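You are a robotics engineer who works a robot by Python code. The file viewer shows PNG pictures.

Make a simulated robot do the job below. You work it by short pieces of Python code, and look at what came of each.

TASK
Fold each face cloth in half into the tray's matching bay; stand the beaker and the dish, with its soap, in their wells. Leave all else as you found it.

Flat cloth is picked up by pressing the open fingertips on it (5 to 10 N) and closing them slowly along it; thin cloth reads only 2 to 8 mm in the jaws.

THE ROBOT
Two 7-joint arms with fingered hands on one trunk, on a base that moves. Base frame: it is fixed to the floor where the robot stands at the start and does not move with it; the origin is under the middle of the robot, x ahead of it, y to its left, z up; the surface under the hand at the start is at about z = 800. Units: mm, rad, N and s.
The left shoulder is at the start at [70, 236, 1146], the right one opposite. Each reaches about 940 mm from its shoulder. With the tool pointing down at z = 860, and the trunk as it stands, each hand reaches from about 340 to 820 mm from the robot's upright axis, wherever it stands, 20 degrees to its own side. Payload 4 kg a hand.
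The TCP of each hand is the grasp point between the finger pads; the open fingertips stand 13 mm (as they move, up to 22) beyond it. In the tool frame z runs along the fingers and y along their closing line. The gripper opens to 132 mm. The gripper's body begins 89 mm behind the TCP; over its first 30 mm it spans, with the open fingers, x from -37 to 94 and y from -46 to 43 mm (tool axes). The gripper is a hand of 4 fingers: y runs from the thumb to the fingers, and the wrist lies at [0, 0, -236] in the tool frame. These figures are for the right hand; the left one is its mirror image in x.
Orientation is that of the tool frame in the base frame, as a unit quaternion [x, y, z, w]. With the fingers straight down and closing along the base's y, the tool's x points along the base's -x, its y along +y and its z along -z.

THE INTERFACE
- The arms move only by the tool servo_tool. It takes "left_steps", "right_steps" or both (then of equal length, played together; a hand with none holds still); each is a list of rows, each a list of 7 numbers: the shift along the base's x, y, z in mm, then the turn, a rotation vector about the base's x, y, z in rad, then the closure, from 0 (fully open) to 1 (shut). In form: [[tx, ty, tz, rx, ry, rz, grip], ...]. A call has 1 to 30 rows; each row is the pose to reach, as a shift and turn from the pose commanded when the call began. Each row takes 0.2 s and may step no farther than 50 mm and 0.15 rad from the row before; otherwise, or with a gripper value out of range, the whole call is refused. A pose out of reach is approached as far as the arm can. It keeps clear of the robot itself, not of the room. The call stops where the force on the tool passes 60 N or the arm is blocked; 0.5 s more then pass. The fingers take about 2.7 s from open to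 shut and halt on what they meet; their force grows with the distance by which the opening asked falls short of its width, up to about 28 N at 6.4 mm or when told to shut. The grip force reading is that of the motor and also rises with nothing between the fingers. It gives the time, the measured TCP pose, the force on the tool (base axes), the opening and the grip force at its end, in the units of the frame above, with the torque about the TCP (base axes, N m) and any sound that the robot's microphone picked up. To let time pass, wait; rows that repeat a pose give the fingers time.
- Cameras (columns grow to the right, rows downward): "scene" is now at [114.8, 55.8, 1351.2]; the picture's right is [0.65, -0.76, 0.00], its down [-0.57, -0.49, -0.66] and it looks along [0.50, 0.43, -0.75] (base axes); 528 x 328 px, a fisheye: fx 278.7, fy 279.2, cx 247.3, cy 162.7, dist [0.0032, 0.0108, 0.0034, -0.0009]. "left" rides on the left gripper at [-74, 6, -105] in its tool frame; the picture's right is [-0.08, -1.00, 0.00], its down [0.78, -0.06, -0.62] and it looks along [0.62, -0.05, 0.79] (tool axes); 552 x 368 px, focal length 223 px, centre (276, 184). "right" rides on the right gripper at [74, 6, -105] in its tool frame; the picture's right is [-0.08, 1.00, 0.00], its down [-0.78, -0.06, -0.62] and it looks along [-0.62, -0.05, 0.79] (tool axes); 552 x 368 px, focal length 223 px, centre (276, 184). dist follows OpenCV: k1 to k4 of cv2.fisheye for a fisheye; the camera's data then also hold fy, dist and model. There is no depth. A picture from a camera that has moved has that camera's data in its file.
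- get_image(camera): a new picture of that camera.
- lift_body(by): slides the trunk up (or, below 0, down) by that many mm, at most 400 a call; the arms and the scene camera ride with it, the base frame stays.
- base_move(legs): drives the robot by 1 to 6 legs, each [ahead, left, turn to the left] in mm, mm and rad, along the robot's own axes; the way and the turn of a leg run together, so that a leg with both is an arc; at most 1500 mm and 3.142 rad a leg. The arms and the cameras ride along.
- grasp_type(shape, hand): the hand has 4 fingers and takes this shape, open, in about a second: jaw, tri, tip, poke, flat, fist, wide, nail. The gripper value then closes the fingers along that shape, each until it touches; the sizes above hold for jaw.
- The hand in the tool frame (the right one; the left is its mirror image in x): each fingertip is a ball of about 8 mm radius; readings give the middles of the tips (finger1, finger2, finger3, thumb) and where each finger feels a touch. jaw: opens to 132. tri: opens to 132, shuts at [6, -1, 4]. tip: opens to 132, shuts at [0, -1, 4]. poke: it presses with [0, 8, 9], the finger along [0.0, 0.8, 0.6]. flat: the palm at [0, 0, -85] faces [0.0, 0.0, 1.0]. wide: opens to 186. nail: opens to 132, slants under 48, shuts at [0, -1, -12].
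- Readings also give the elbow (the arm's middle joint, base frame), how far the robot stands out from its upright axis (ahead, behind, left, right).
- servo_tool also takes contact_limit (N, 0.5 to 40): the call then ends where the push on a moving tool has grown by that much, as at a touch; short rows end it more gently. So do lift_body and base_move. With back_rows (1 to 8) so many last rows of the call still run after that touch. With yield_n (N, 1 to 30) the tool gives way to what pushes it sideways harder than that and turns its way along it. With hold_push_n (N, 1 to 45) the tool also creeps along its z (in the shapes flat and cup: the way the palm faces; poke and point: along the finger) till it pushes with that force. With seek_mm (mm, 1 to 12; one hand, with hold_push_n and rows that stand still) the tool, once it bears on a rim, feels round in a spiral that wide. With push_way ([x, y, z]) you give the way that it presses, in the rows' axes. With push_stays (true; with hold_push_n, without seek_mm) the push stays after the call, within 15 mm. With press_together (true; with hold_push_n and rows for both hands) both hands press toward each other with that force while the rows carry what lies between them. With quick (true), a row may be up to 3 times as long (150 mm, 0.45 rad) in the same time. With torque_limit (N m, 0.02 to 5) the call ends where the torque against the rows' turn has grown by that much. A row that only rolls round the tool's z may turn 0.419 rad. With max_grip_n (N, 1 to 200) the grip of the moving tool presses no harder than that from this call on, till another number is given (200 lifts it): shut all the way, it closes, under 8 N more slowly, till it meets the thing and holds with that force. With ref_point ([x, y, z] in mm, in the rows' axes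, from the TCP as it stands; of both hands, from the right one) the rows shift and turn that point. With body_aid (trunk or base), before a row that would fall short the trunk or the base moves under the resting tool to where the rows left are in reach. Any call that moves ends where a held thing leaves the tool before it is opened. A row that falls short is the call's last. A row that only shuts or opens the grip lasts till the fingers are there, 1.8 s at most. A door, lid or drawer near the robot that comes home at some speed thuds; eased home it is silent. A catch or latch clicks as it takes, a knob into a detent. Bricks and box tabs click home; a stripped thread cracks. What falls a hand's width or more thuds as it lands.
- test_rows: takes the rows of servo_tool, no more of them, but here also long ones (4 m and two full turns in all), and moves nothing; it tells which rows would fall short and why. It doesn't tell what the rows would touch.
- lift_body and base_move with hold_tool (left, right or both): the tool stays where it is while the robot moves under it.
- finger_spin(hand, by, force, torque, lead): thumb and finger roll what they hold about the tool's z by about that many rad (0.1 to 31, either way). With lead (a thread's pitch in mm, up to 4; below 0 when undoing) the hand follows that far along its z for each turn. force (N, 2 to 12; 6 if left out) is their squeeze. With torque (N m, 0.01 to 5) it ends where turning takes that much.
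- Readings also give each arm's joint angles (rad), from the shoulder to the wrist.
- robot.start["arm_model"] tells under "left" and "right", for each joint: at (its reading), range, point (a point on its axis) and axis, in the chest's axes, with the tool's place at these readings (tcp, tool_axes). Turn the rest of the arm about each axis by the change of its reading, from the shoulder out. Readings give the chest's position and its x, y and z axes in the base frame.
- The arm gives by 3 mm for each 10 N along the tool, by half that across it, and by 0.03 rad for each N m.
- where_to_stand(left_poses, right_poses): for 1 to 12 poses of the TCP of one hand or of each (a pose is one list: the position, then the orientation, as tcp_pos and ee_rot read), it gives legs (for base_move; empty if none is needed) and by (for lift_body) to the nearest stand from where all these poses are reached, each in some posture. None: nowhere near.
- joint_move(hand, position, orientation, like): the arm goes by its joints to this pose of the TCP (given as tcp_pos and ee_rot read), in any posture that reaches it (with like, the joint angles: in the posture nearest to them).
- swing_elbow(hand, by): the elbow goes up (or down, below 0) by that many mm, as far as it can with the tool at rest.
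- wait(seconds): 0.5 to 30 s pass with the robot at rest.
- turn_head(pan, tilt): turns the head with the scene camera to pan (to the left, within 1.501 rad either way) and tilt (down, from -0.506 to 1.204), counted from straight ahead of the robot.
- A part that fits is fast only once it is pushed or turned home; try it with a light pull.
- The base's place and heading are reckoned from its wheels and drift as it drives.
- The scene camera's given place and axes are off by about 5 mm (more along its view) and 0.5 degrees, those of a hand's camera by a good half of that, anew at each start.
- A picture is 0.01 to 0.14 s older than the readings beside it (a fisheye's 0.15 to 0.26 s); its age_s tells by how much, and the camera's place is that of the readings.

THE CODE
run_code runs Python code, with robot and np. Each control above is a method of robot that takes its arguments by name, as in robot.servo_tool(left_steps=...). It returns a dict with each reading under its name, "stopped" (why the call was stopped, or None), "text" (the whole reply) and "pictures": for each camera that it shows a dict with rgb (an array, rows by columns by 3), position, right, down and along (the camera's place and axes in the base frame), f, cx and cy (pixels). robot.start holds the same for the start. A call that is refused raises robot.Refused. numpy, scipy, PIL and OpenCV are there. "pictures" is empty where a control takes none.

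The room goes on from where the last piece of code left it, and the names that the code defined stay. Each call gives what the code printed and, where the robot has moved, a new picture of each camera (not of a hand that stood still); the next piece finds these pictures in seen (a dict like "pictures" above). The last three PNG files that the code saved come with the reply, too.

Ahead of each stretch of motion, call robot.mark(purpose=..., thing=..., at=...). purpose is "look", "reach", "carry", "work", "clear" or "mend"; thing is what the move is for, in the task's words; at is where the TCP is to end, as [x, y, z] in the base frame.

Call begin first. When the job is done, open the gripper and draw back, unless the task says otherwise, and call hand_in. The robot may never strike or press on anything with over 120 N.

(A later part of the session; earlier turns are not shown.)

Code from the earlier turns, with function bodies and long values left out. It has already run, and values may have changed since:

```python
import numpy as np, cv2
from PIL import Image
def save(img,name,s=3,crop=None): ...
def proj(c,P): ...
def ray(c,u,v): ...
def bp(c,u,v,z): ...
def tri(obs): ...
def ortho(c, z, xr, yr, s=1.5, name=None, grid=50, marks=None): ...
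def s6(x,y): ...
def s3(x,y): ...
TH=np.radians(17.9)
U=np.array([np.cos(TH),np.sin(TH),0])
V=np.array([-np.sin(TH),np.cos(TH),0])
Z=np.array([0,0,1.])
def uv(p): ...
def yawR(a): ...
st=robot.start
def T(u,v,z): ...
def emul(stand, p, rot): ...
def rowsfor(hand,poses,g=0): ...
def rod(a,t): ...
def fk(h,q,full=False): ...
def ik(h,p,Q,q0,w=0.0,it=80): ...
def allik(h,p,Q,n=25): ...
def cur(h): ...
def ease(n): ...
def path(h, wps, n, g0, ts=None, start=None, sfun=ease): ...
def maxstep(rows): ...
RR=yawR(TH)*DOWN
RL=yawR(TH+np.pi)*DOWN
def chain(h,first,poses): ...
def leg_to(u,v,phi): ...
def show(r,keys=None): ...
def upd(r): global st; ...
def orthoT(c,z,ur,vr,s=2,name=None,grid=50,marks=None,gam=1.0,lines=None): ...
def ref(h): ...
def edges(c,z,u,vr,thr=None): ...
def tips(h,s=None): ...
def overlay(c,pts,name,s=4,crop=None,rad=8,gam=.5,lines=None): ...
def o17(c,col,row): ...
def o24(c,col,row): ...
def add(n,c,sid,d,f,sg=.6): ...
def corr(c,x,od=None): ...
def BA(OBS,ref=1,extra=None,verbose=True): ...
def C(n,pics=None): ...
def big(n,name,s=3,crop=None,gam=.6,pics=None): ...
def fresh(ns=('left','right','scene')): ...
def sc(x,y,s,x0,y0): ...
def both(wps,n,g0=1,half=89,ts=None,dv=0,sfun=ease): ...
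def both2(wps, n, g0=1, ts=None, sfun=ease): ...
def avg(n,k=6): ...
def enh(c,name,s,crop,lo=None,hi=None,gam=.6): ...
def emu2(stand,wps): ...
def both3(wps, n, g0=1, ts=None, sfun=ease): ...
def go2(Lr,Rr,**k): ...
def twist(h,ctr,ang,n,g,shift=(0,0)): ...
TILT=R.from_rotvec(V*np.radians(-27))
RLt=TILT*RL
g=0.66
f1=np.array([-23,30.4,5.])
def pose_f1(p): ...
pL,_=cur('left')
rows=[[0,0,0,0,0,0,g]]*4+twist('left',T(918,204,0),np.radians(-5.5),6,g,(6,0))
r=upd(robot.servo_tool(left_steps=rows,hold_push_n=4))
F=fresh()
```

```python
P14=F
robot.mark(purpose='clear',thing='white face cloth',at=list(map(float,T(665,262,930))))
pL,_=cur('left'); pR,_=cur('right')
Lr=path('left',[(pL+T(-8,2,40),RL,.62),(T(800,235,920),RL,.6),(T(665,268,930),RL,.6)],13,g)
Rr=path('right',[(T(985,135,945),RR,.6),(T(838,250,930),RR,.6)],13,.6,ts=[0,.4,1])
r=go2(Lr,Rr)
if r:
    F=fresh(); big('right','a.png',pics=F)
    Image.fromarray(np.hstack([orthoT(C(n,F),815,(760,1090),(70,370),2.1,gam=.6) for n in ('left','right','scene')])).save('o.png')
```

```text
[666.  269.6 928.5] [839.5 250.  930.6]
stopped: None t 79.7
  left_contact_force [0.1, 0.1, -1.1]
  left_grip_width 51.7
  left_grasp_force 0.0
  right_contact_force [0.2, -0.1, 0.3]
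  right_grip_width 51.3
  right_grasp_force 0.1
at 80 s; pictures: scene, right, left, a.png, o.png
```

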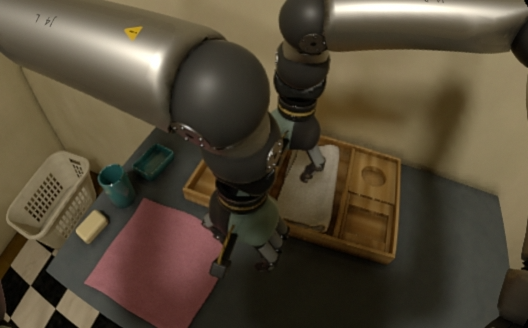

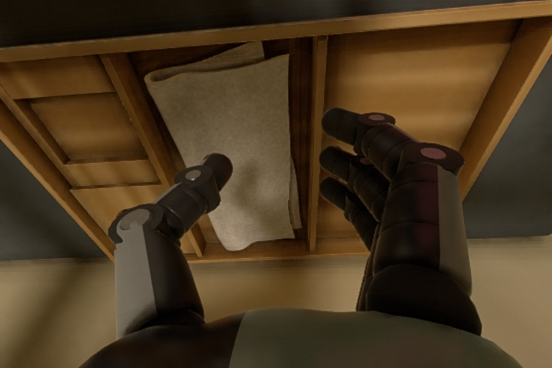

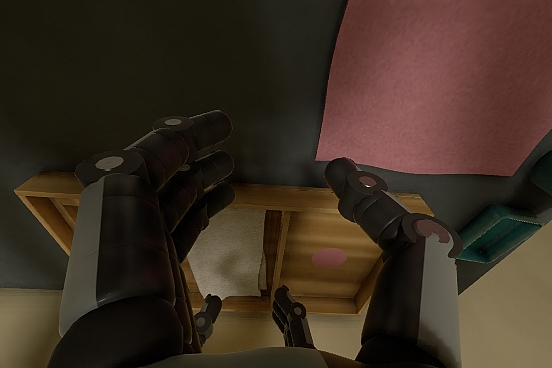

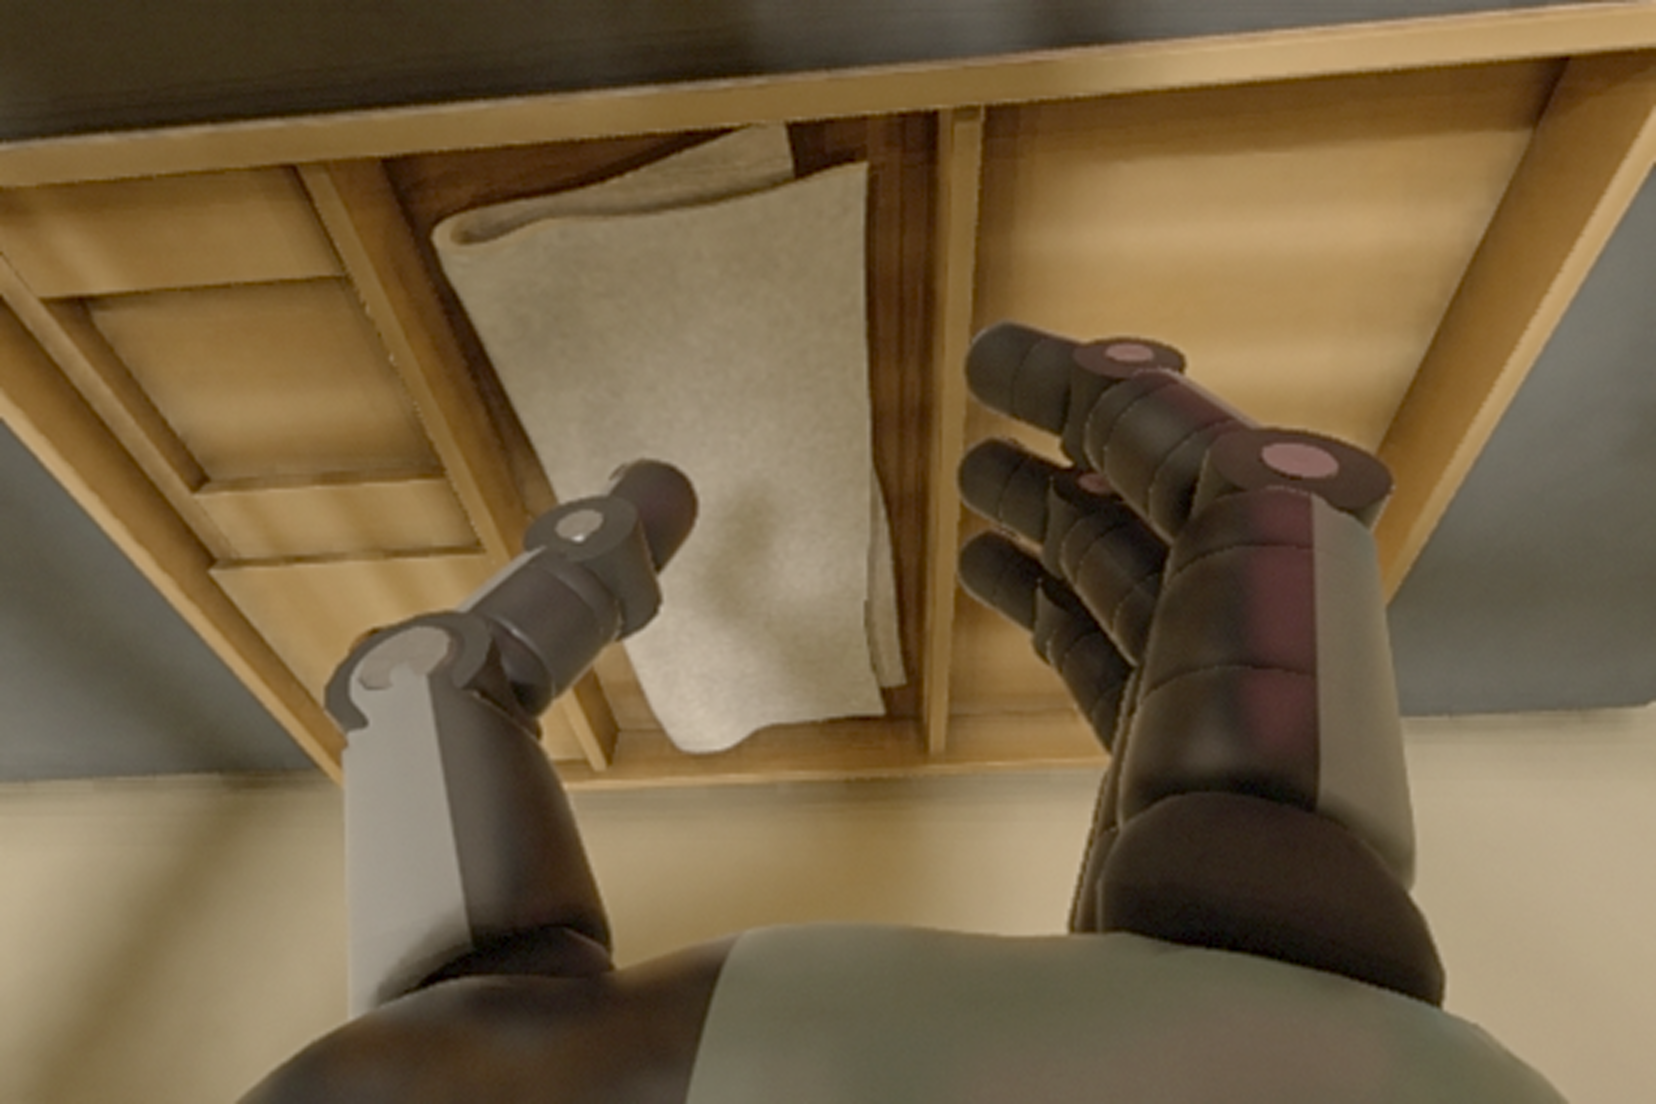

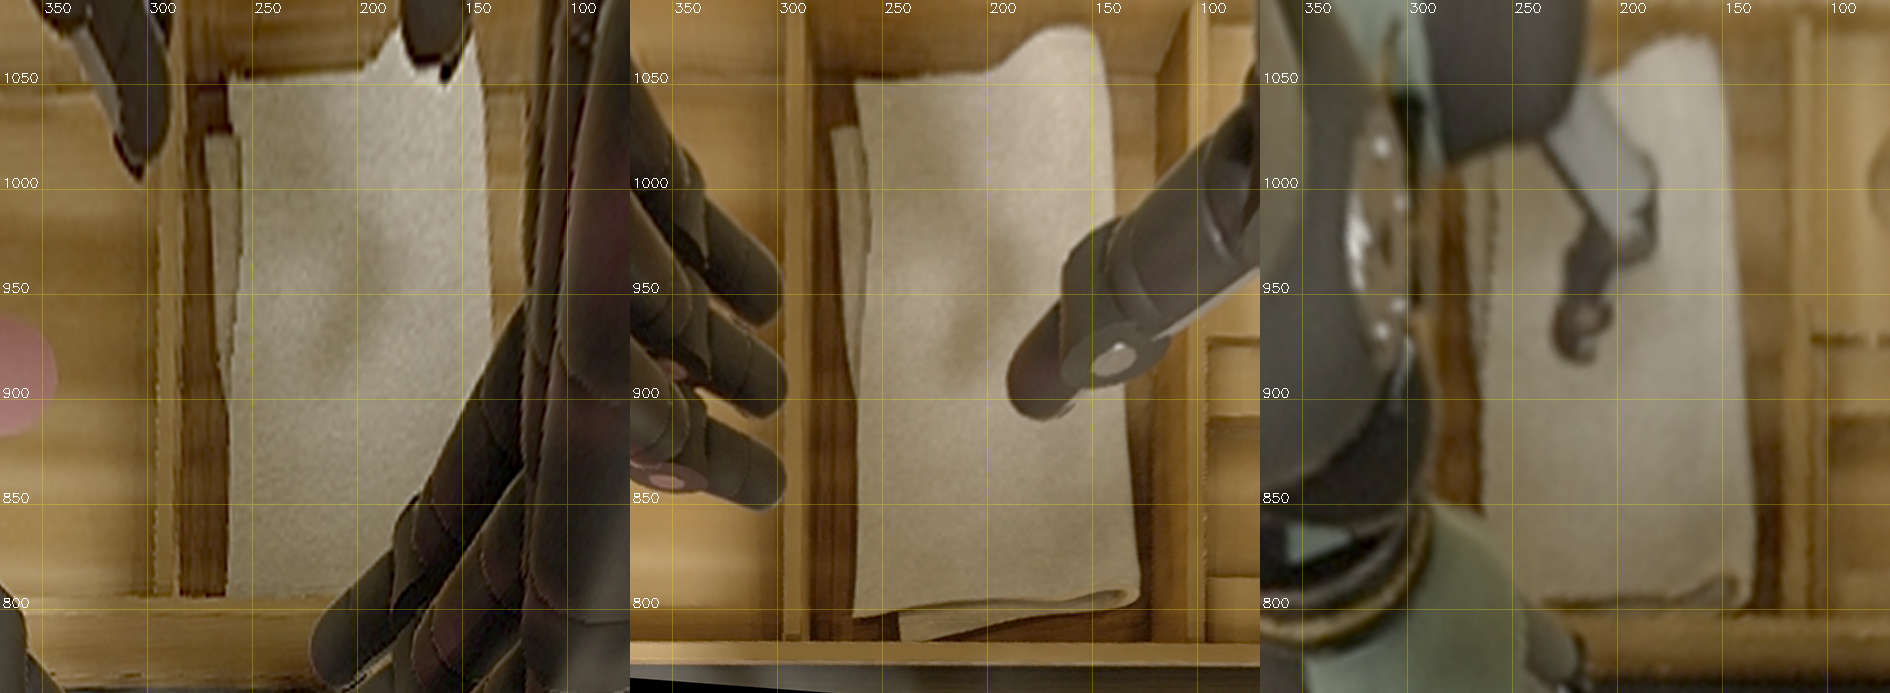

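```python
P15=F
robot.mark(purpose='reach',thing='pink face cloth',at=list(map(float,T(700,443,815))))
x,y,h=st['robot x, y, heading']; here=uv(np.array([x,y,0])); print(here)
r=upd(robot.base_move(legs=[leg_to(here[0]-142,here[1]+190,h-TH)])); print(ref('left'),ref('right')); show(r,['force','robot'])
F=fresh(); P16=F
Image.fromarray(np.hstack([orthoT(C(n,F),806,(450,780),(300,600),2.1,gam=.6) for n in ('left','right','scene')])).save('o.png')
def edgesP(c,z,u,vr):
    vs=np.arange(vr[0],vr[1],.25); pts=u*U+vs[:,None]*V+z*Z
    q=np.nan_to_num(proj(c,pts),nan=-9).astype(np.float32)
    im=c['rgb'].astype(np.float32); gg=cv2.remap(im[...,0]-im[...,1],q[:,0][None],q[:,1][None],cv2.INTER_LINEAR)[0]
    d=np.convolve(gg,np.r_[np.ones(8),-np.ones(8)],'same'); d[:10]=0;d[-10:]=0
    return vs[np.argmax(d)],vs[np.argmin(d)]
for n in ('left','right','scene'):
    c=C(n,F)
    for u in (490,520,560,610,660,700,722):
        a=edgesP(c,806,u,(300,350))[0]; b=edgesP(c,806,u,(550,600))[1]
        print(n,u,a,b,'mid',(a+b)/2,'w',b-a)
```

```text
[362.9 143.7   0. ]
[524.3 460.8 929.9] [698.  439.2 931.6]
stopped: None t 81.9
  left_contact_force [0.3, 0.1, 0.5]
  left_grasp_force 0.0
  right_contact_force [-0.2, 0.0, 0.5]
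  right_grasp_force 0.1
  robot x, y, heading [108.7, 390.0, 0.683]
left 490 327.0 576.25 mid 451.625 w 249.25
left 520 326.0 573.0 mid 449.5 w 247.0
left 560 321.25 571.5 mid 446.375 w 250.25
left 610 341.75 597.25 mid 469.5 w 255.5
left 660 328.75 552.5 mid 440.625 w 223.75
left 700 339.25 563.25 mid 451.25 w 224.0
left 722 311.25 564.75 mid 438.0 w 253.5
right 490 300.0 550.0 mid 425.0 w 250.0
right 520 300.0 550.0 mid 425.0 w 250.0
right 560 300.0 550.0 mid 425.0 w 250.0
right 610 314.25 550.0 mid 432.125 w 235.75
right 660 314.0 564.25 mid 439.125 w 250.25
right 700 316.75 563.75 mid 440.25 w 247.0
right 722 315.75 565.75 mid 440.75 w 250.0
scene 490 329.25 578.25 mid 453.75 w 249.0
scene 520 328.5 575.0 mid 451.75 w 246.5
scene 560 323.5 573.75 mid 448.625 w 250.25
scene 610 317.75 594.0 mid 455.875 w 276.25
scene 660 318.0 583.25 mid 450.625 w 265.25
scene 700 320.0 567.75 mid 443.875 w 247.75
scene 722 319.25 577.75 mid 448.5 w 258.5
at 82 s; pictures: scene, right, left, o.png
```

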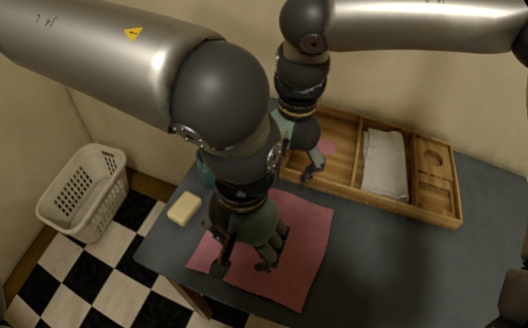

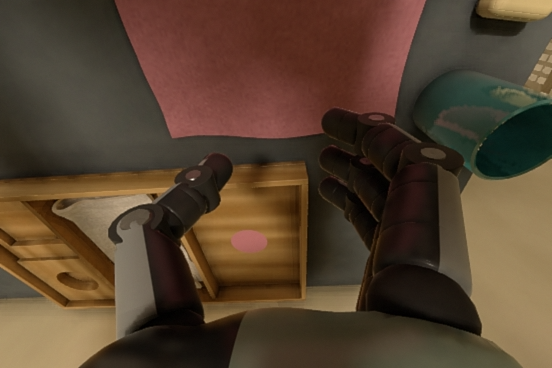

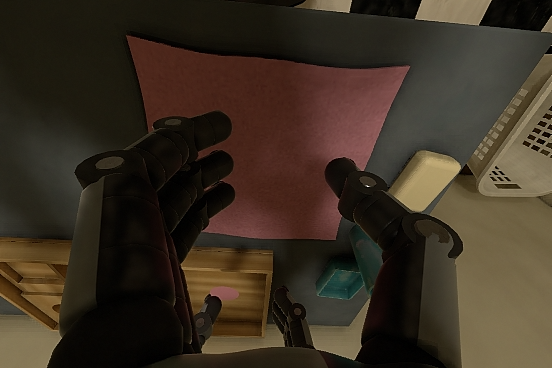

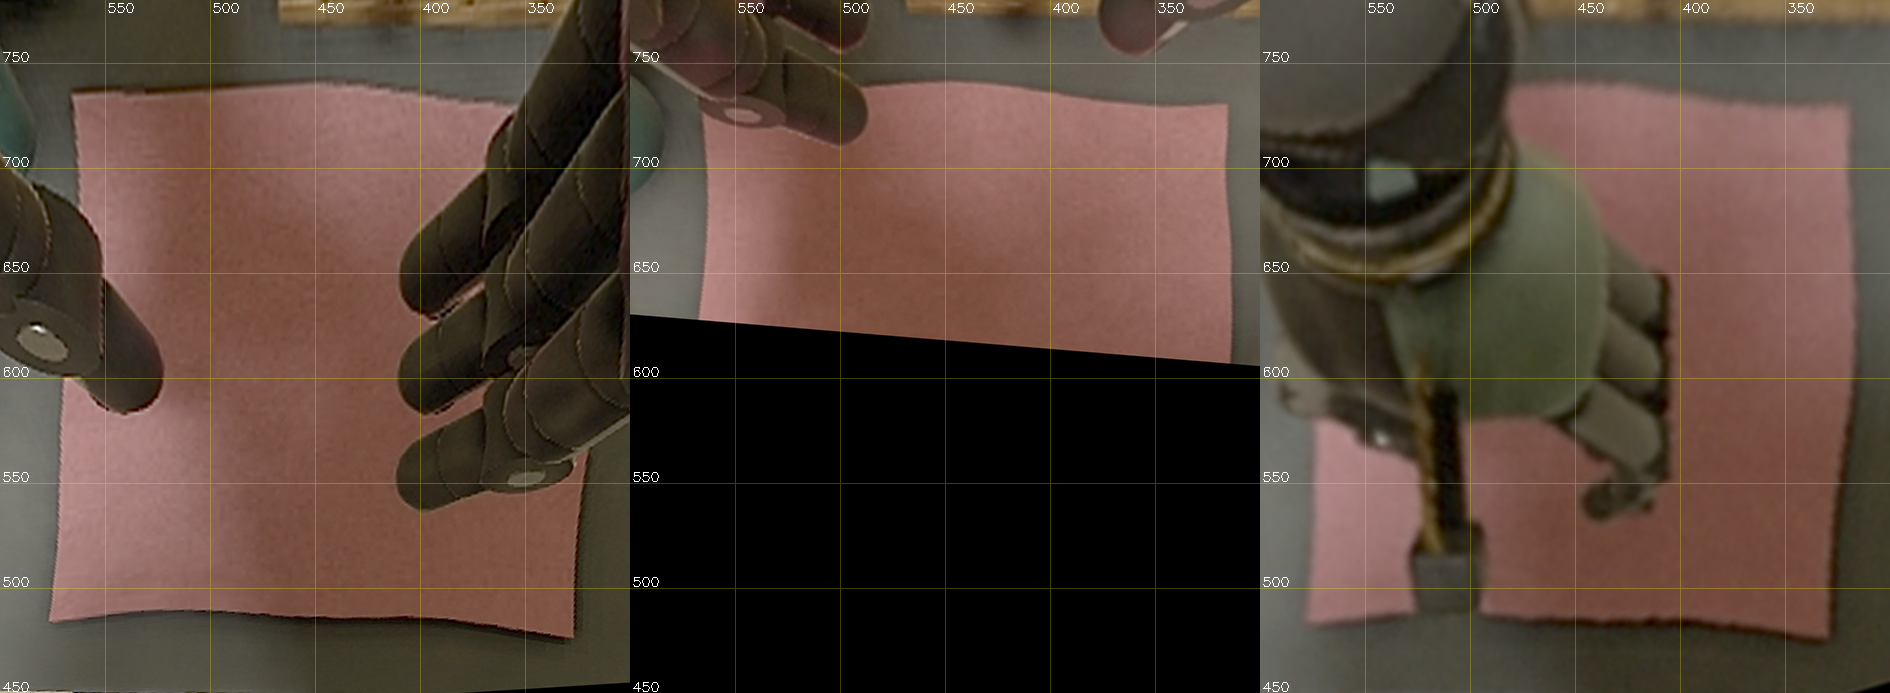

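```python
a=np.radians(-2.4)
Lr=path('left',[(T(522,455,822),yawR(a)*RL,.6)],8,.6); Rr=path('right',[(T(701,443,822),yawR(a)*RR,.6)],8,.6)
r=go2(Lr,Rr)
robot.mark(purpose='work',thing='pink face cloth',at=list(map(float,T(701,443,816))))
hold=[[0,0,0,0,0,0,0.6]]*5
r=upd(robot.servo_tool(left_steps=hold,right_steps=hold,hold_push_n=7)); print(ref('left'),ref('right')); show(r,['force','moment'])
gs=[0.6]+list(np.linspace(0.6,.986,13)[1:])+[.986]
rows=[[0,0,0,0,0,0,float(g)] for g in gs]
r=upd(robot.servo_tool(left_steps=rows,right_steps=rows,hold_push_n=8)); print(ref('left'),ref('right')); show(r,['force','moment','width','tips','touch'])
F=fresh(); P17=F
Image.fromarray(np.hstack([orthoT(C(n,F),806,(450,780),(300,600),2.1,gam=.6) for n in ('left','right','scene')])).save('o.png')
big('left','a.png',5,(140,70,440,360),pics=F);big('right','b.png',pics=F)
```

```text
[522.9 453.2 819.9] [701.5 440.6 821.2]
stopped: None t 84.7
  left_contact_force [-0.5, 0.7, 0.8]
  left_grip_width 51.7
  left_grasp_force 0.0
  right_contact_force [0.5, 0.1, 0.9]
  right_grip_width 51.3
  right_grasp_force 0.1
[522.5 452.6 816.6] [701.2 442.4 815.8]
stopped: None t 86.2
  left_contact_force [-0.2, 1.5, 7.5]
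  left_mean force [0.03, 0.51, 4.29]
  left_moment [-0.17, 0.05, -0.01]
  left_grasp_force 0.1
  right_contact_force [0.5, -1.3, 6.6]
  right_mean force [-0.02, -0.56, 3.81]
  right_moment [0.04, 0.08, 0.02]
  right_grasp_force 0.0
[522.4 451.4 815.6] [701.4 445.8 814.2]
stopped: None t 90.9
  left_contact_force [1.2, -4.3, 7.6]
  left_mean force [1.59, -3.55, 7.42]
  left_moment [-0.19, -0.08, -0.07]
  left_grip_width 9.3
  left_grasp_force 12.3
  left_fingertips [[-23.3, 9.3, 3.1], [0.1, 15.7, 4.7], [23.0, 11.0, 4.0], [0.2, -5.2, 0.2]]
  right_contact_force [-1.2, 4.0, 9.5]
  right_mean force [-1.2, 3.41, 7.48]
  right_moment [0.14, 0.06, 0.01]
  right_grip_width 11.4
  right_grasp_force 11.6
  right_fingertips [[23.1, 13.0, 3.6], [-0.2, 14.2, 4.5], [-22.5, 10.1, 4.6], [-0.6, -7.0, 0.0]]
at 91 s; pictures: scene, right, left, o.png, a.png, b.png
```

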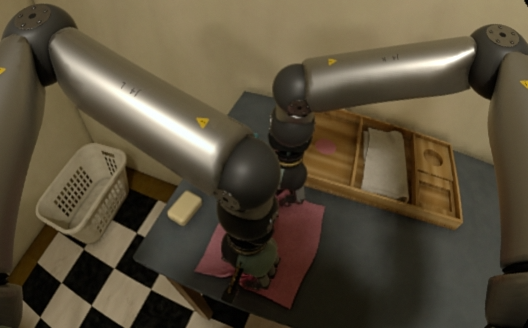

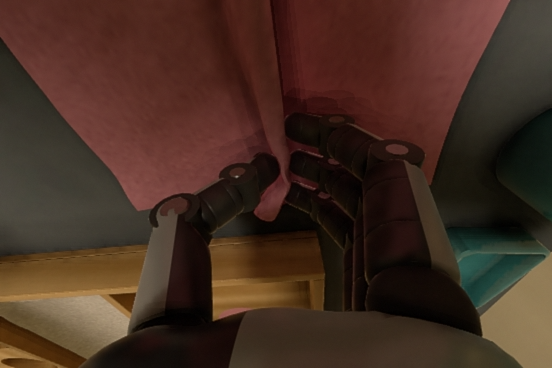

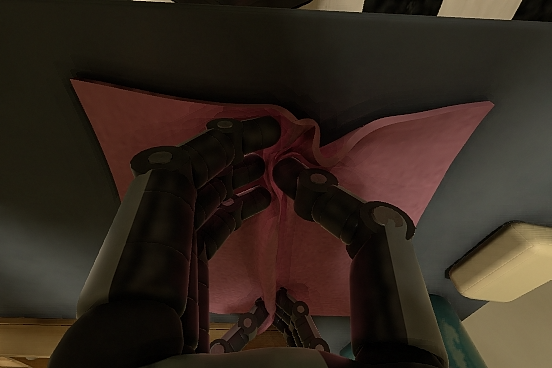

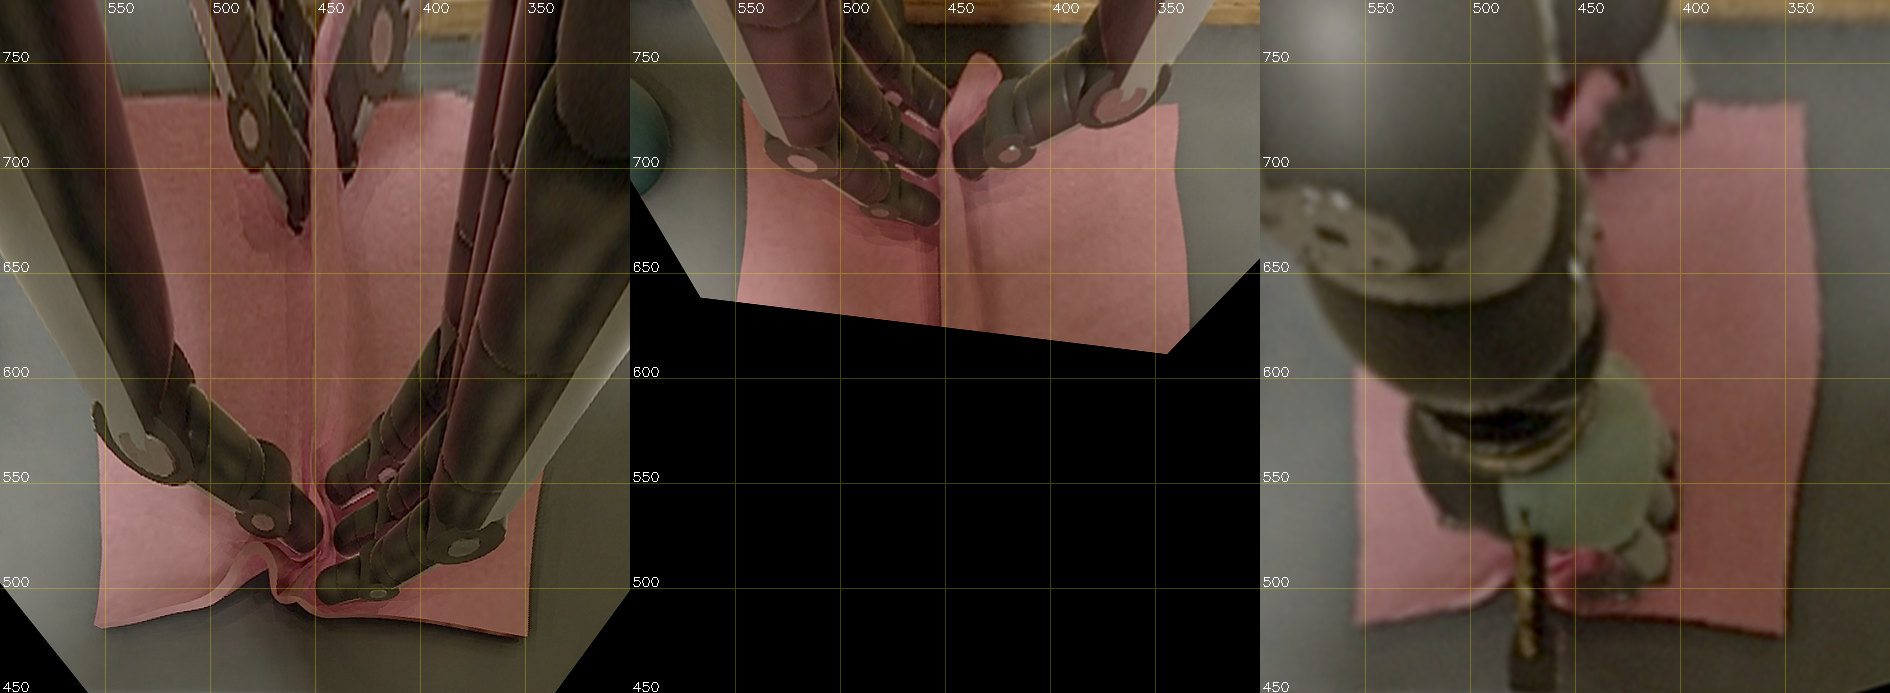

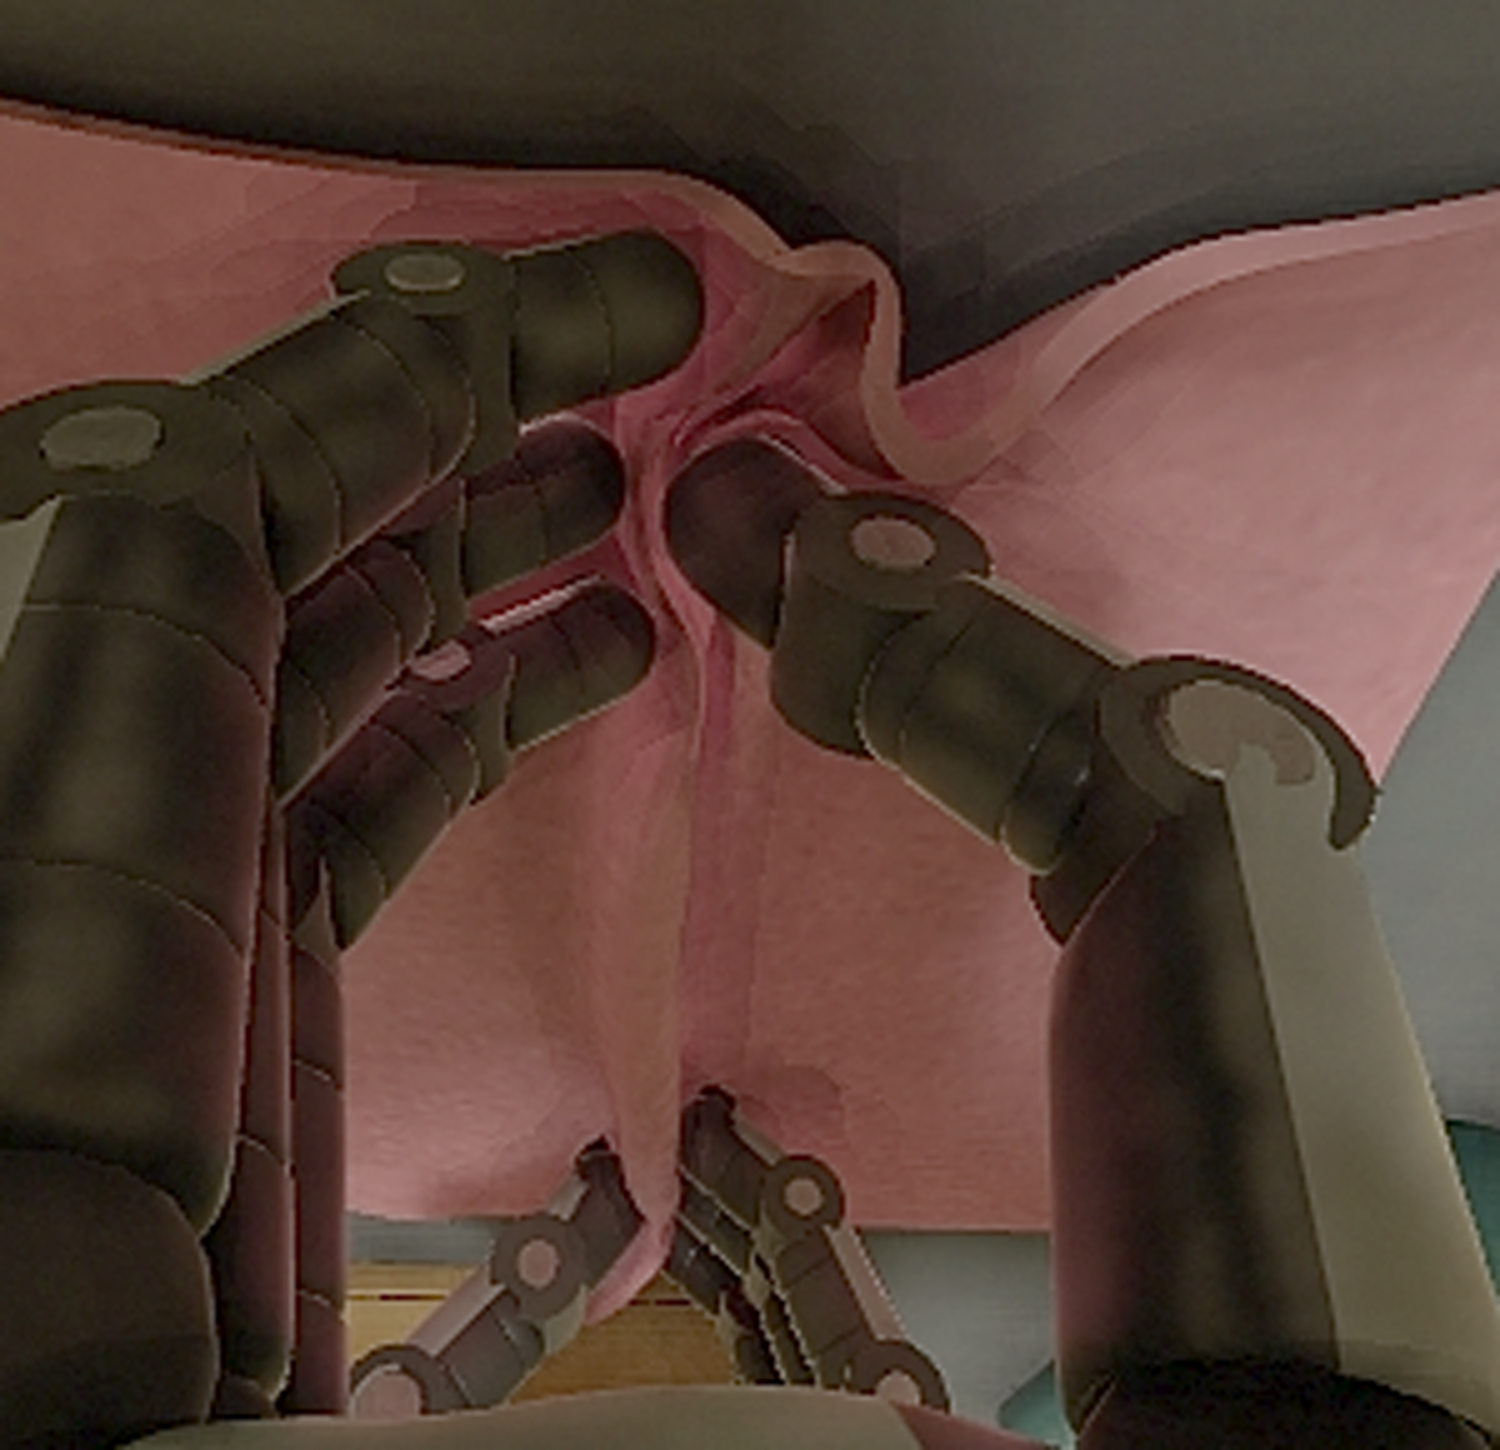

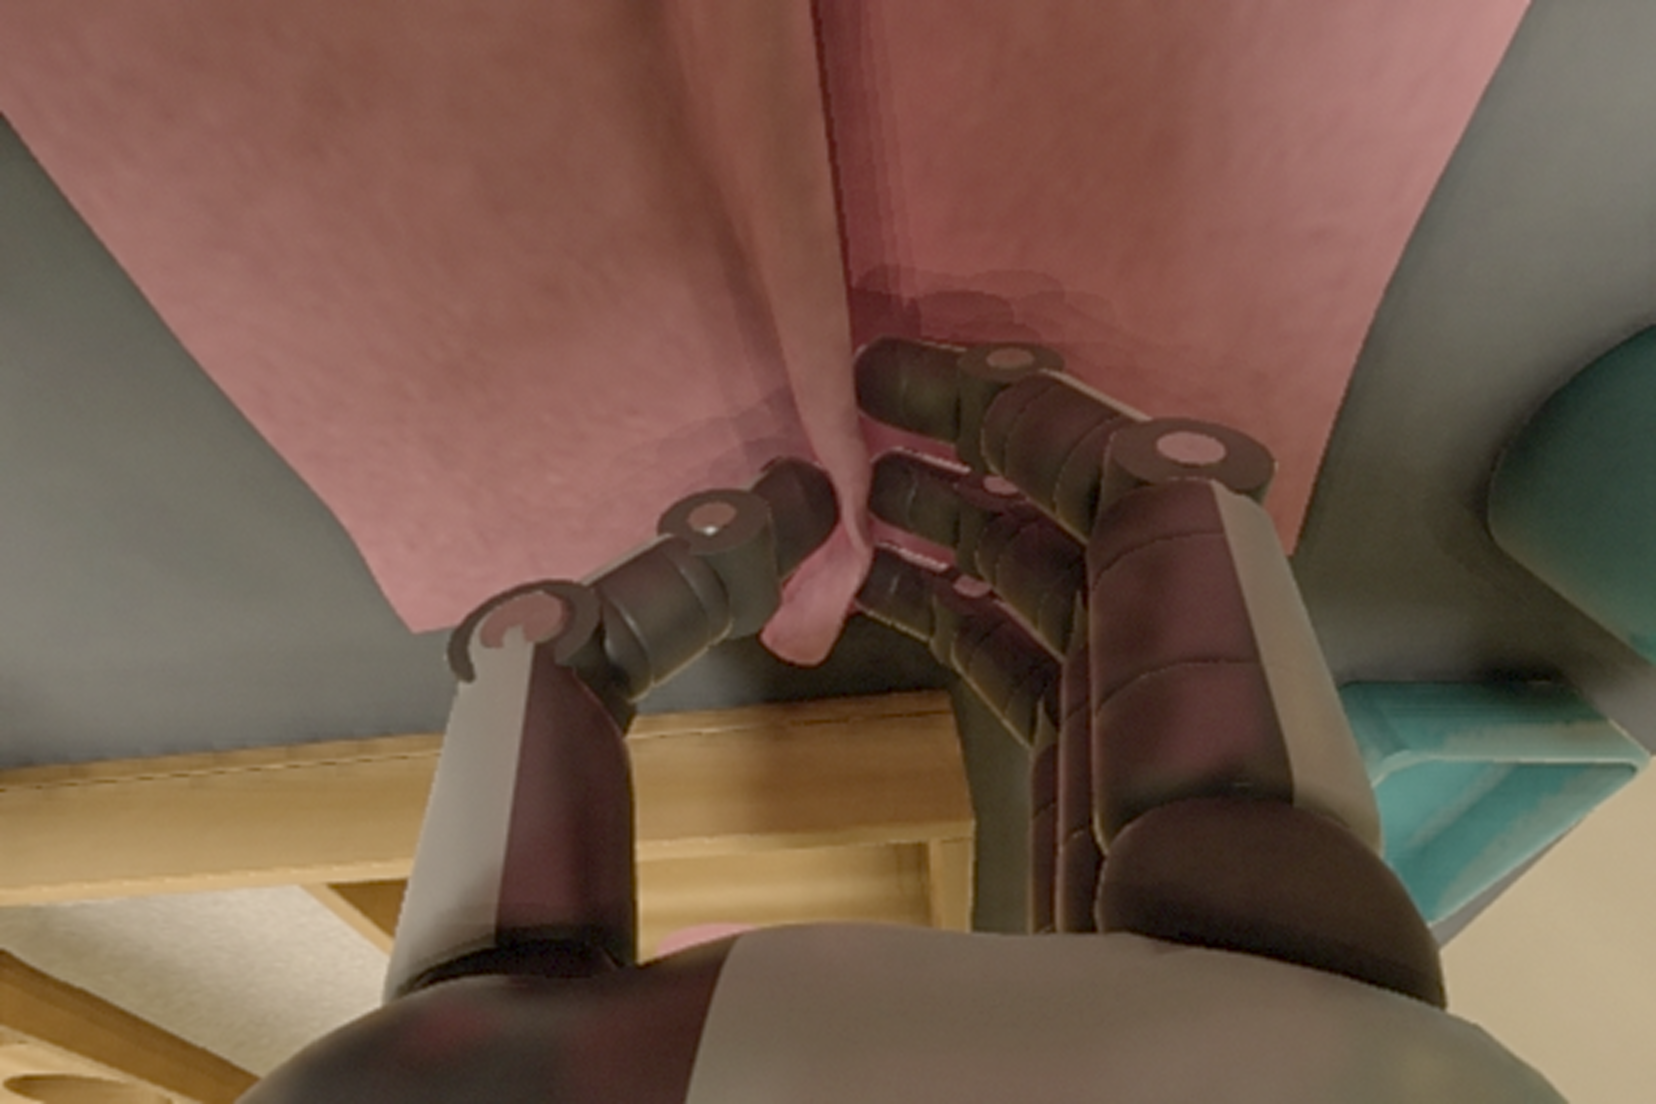

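```python
GP=.986
robot.mark(purpose='work',thing='pink face cloth',at=list(map(float,T(700,449,970))))
Lr=path('left',[(T(523,451,970),RL,GP)],12,GP); Rr=path('right',[(T(700,449,970),RR,GP)],12,GP)
r=go2(Lr,Rr); show(r,['tips'])
F=fresh(); P18=F; big('left','a.png',pics=F); big('right','b.png',pics=F); big('scene','c.png',5,(130,60,400,328),pics=F)
```

```text
[524.4 451.1 965.9] [700.6 443.7 968.2]
stopped: None t 93.7
  left_contact_force [0.6, -0.9, -0.2]
  left_grip_width 3.4
  left_grasp_force 12.1
  right_contact_force [-1.2, -0.3, 0.5]
  right_grip_width 6.9
  right_grasp_force 11.5
stopped: None t 93.7
  left_fingertips [[-22.6, 5.2, 2.9], [-0.3, 15.0, 5.6], [23.1, 7.2, 4.7], [-0.2, -5.2, 0.6]]
  right_fingertips [[22.6, 9.4, 2.9], [0.0, 14.1, 4.8], [-23.4, 4.4, 3.4], [0.0, -7.5, 0.4]]
at 94 s; pictures: scene, right, left, a.png, b.png, c.png
```

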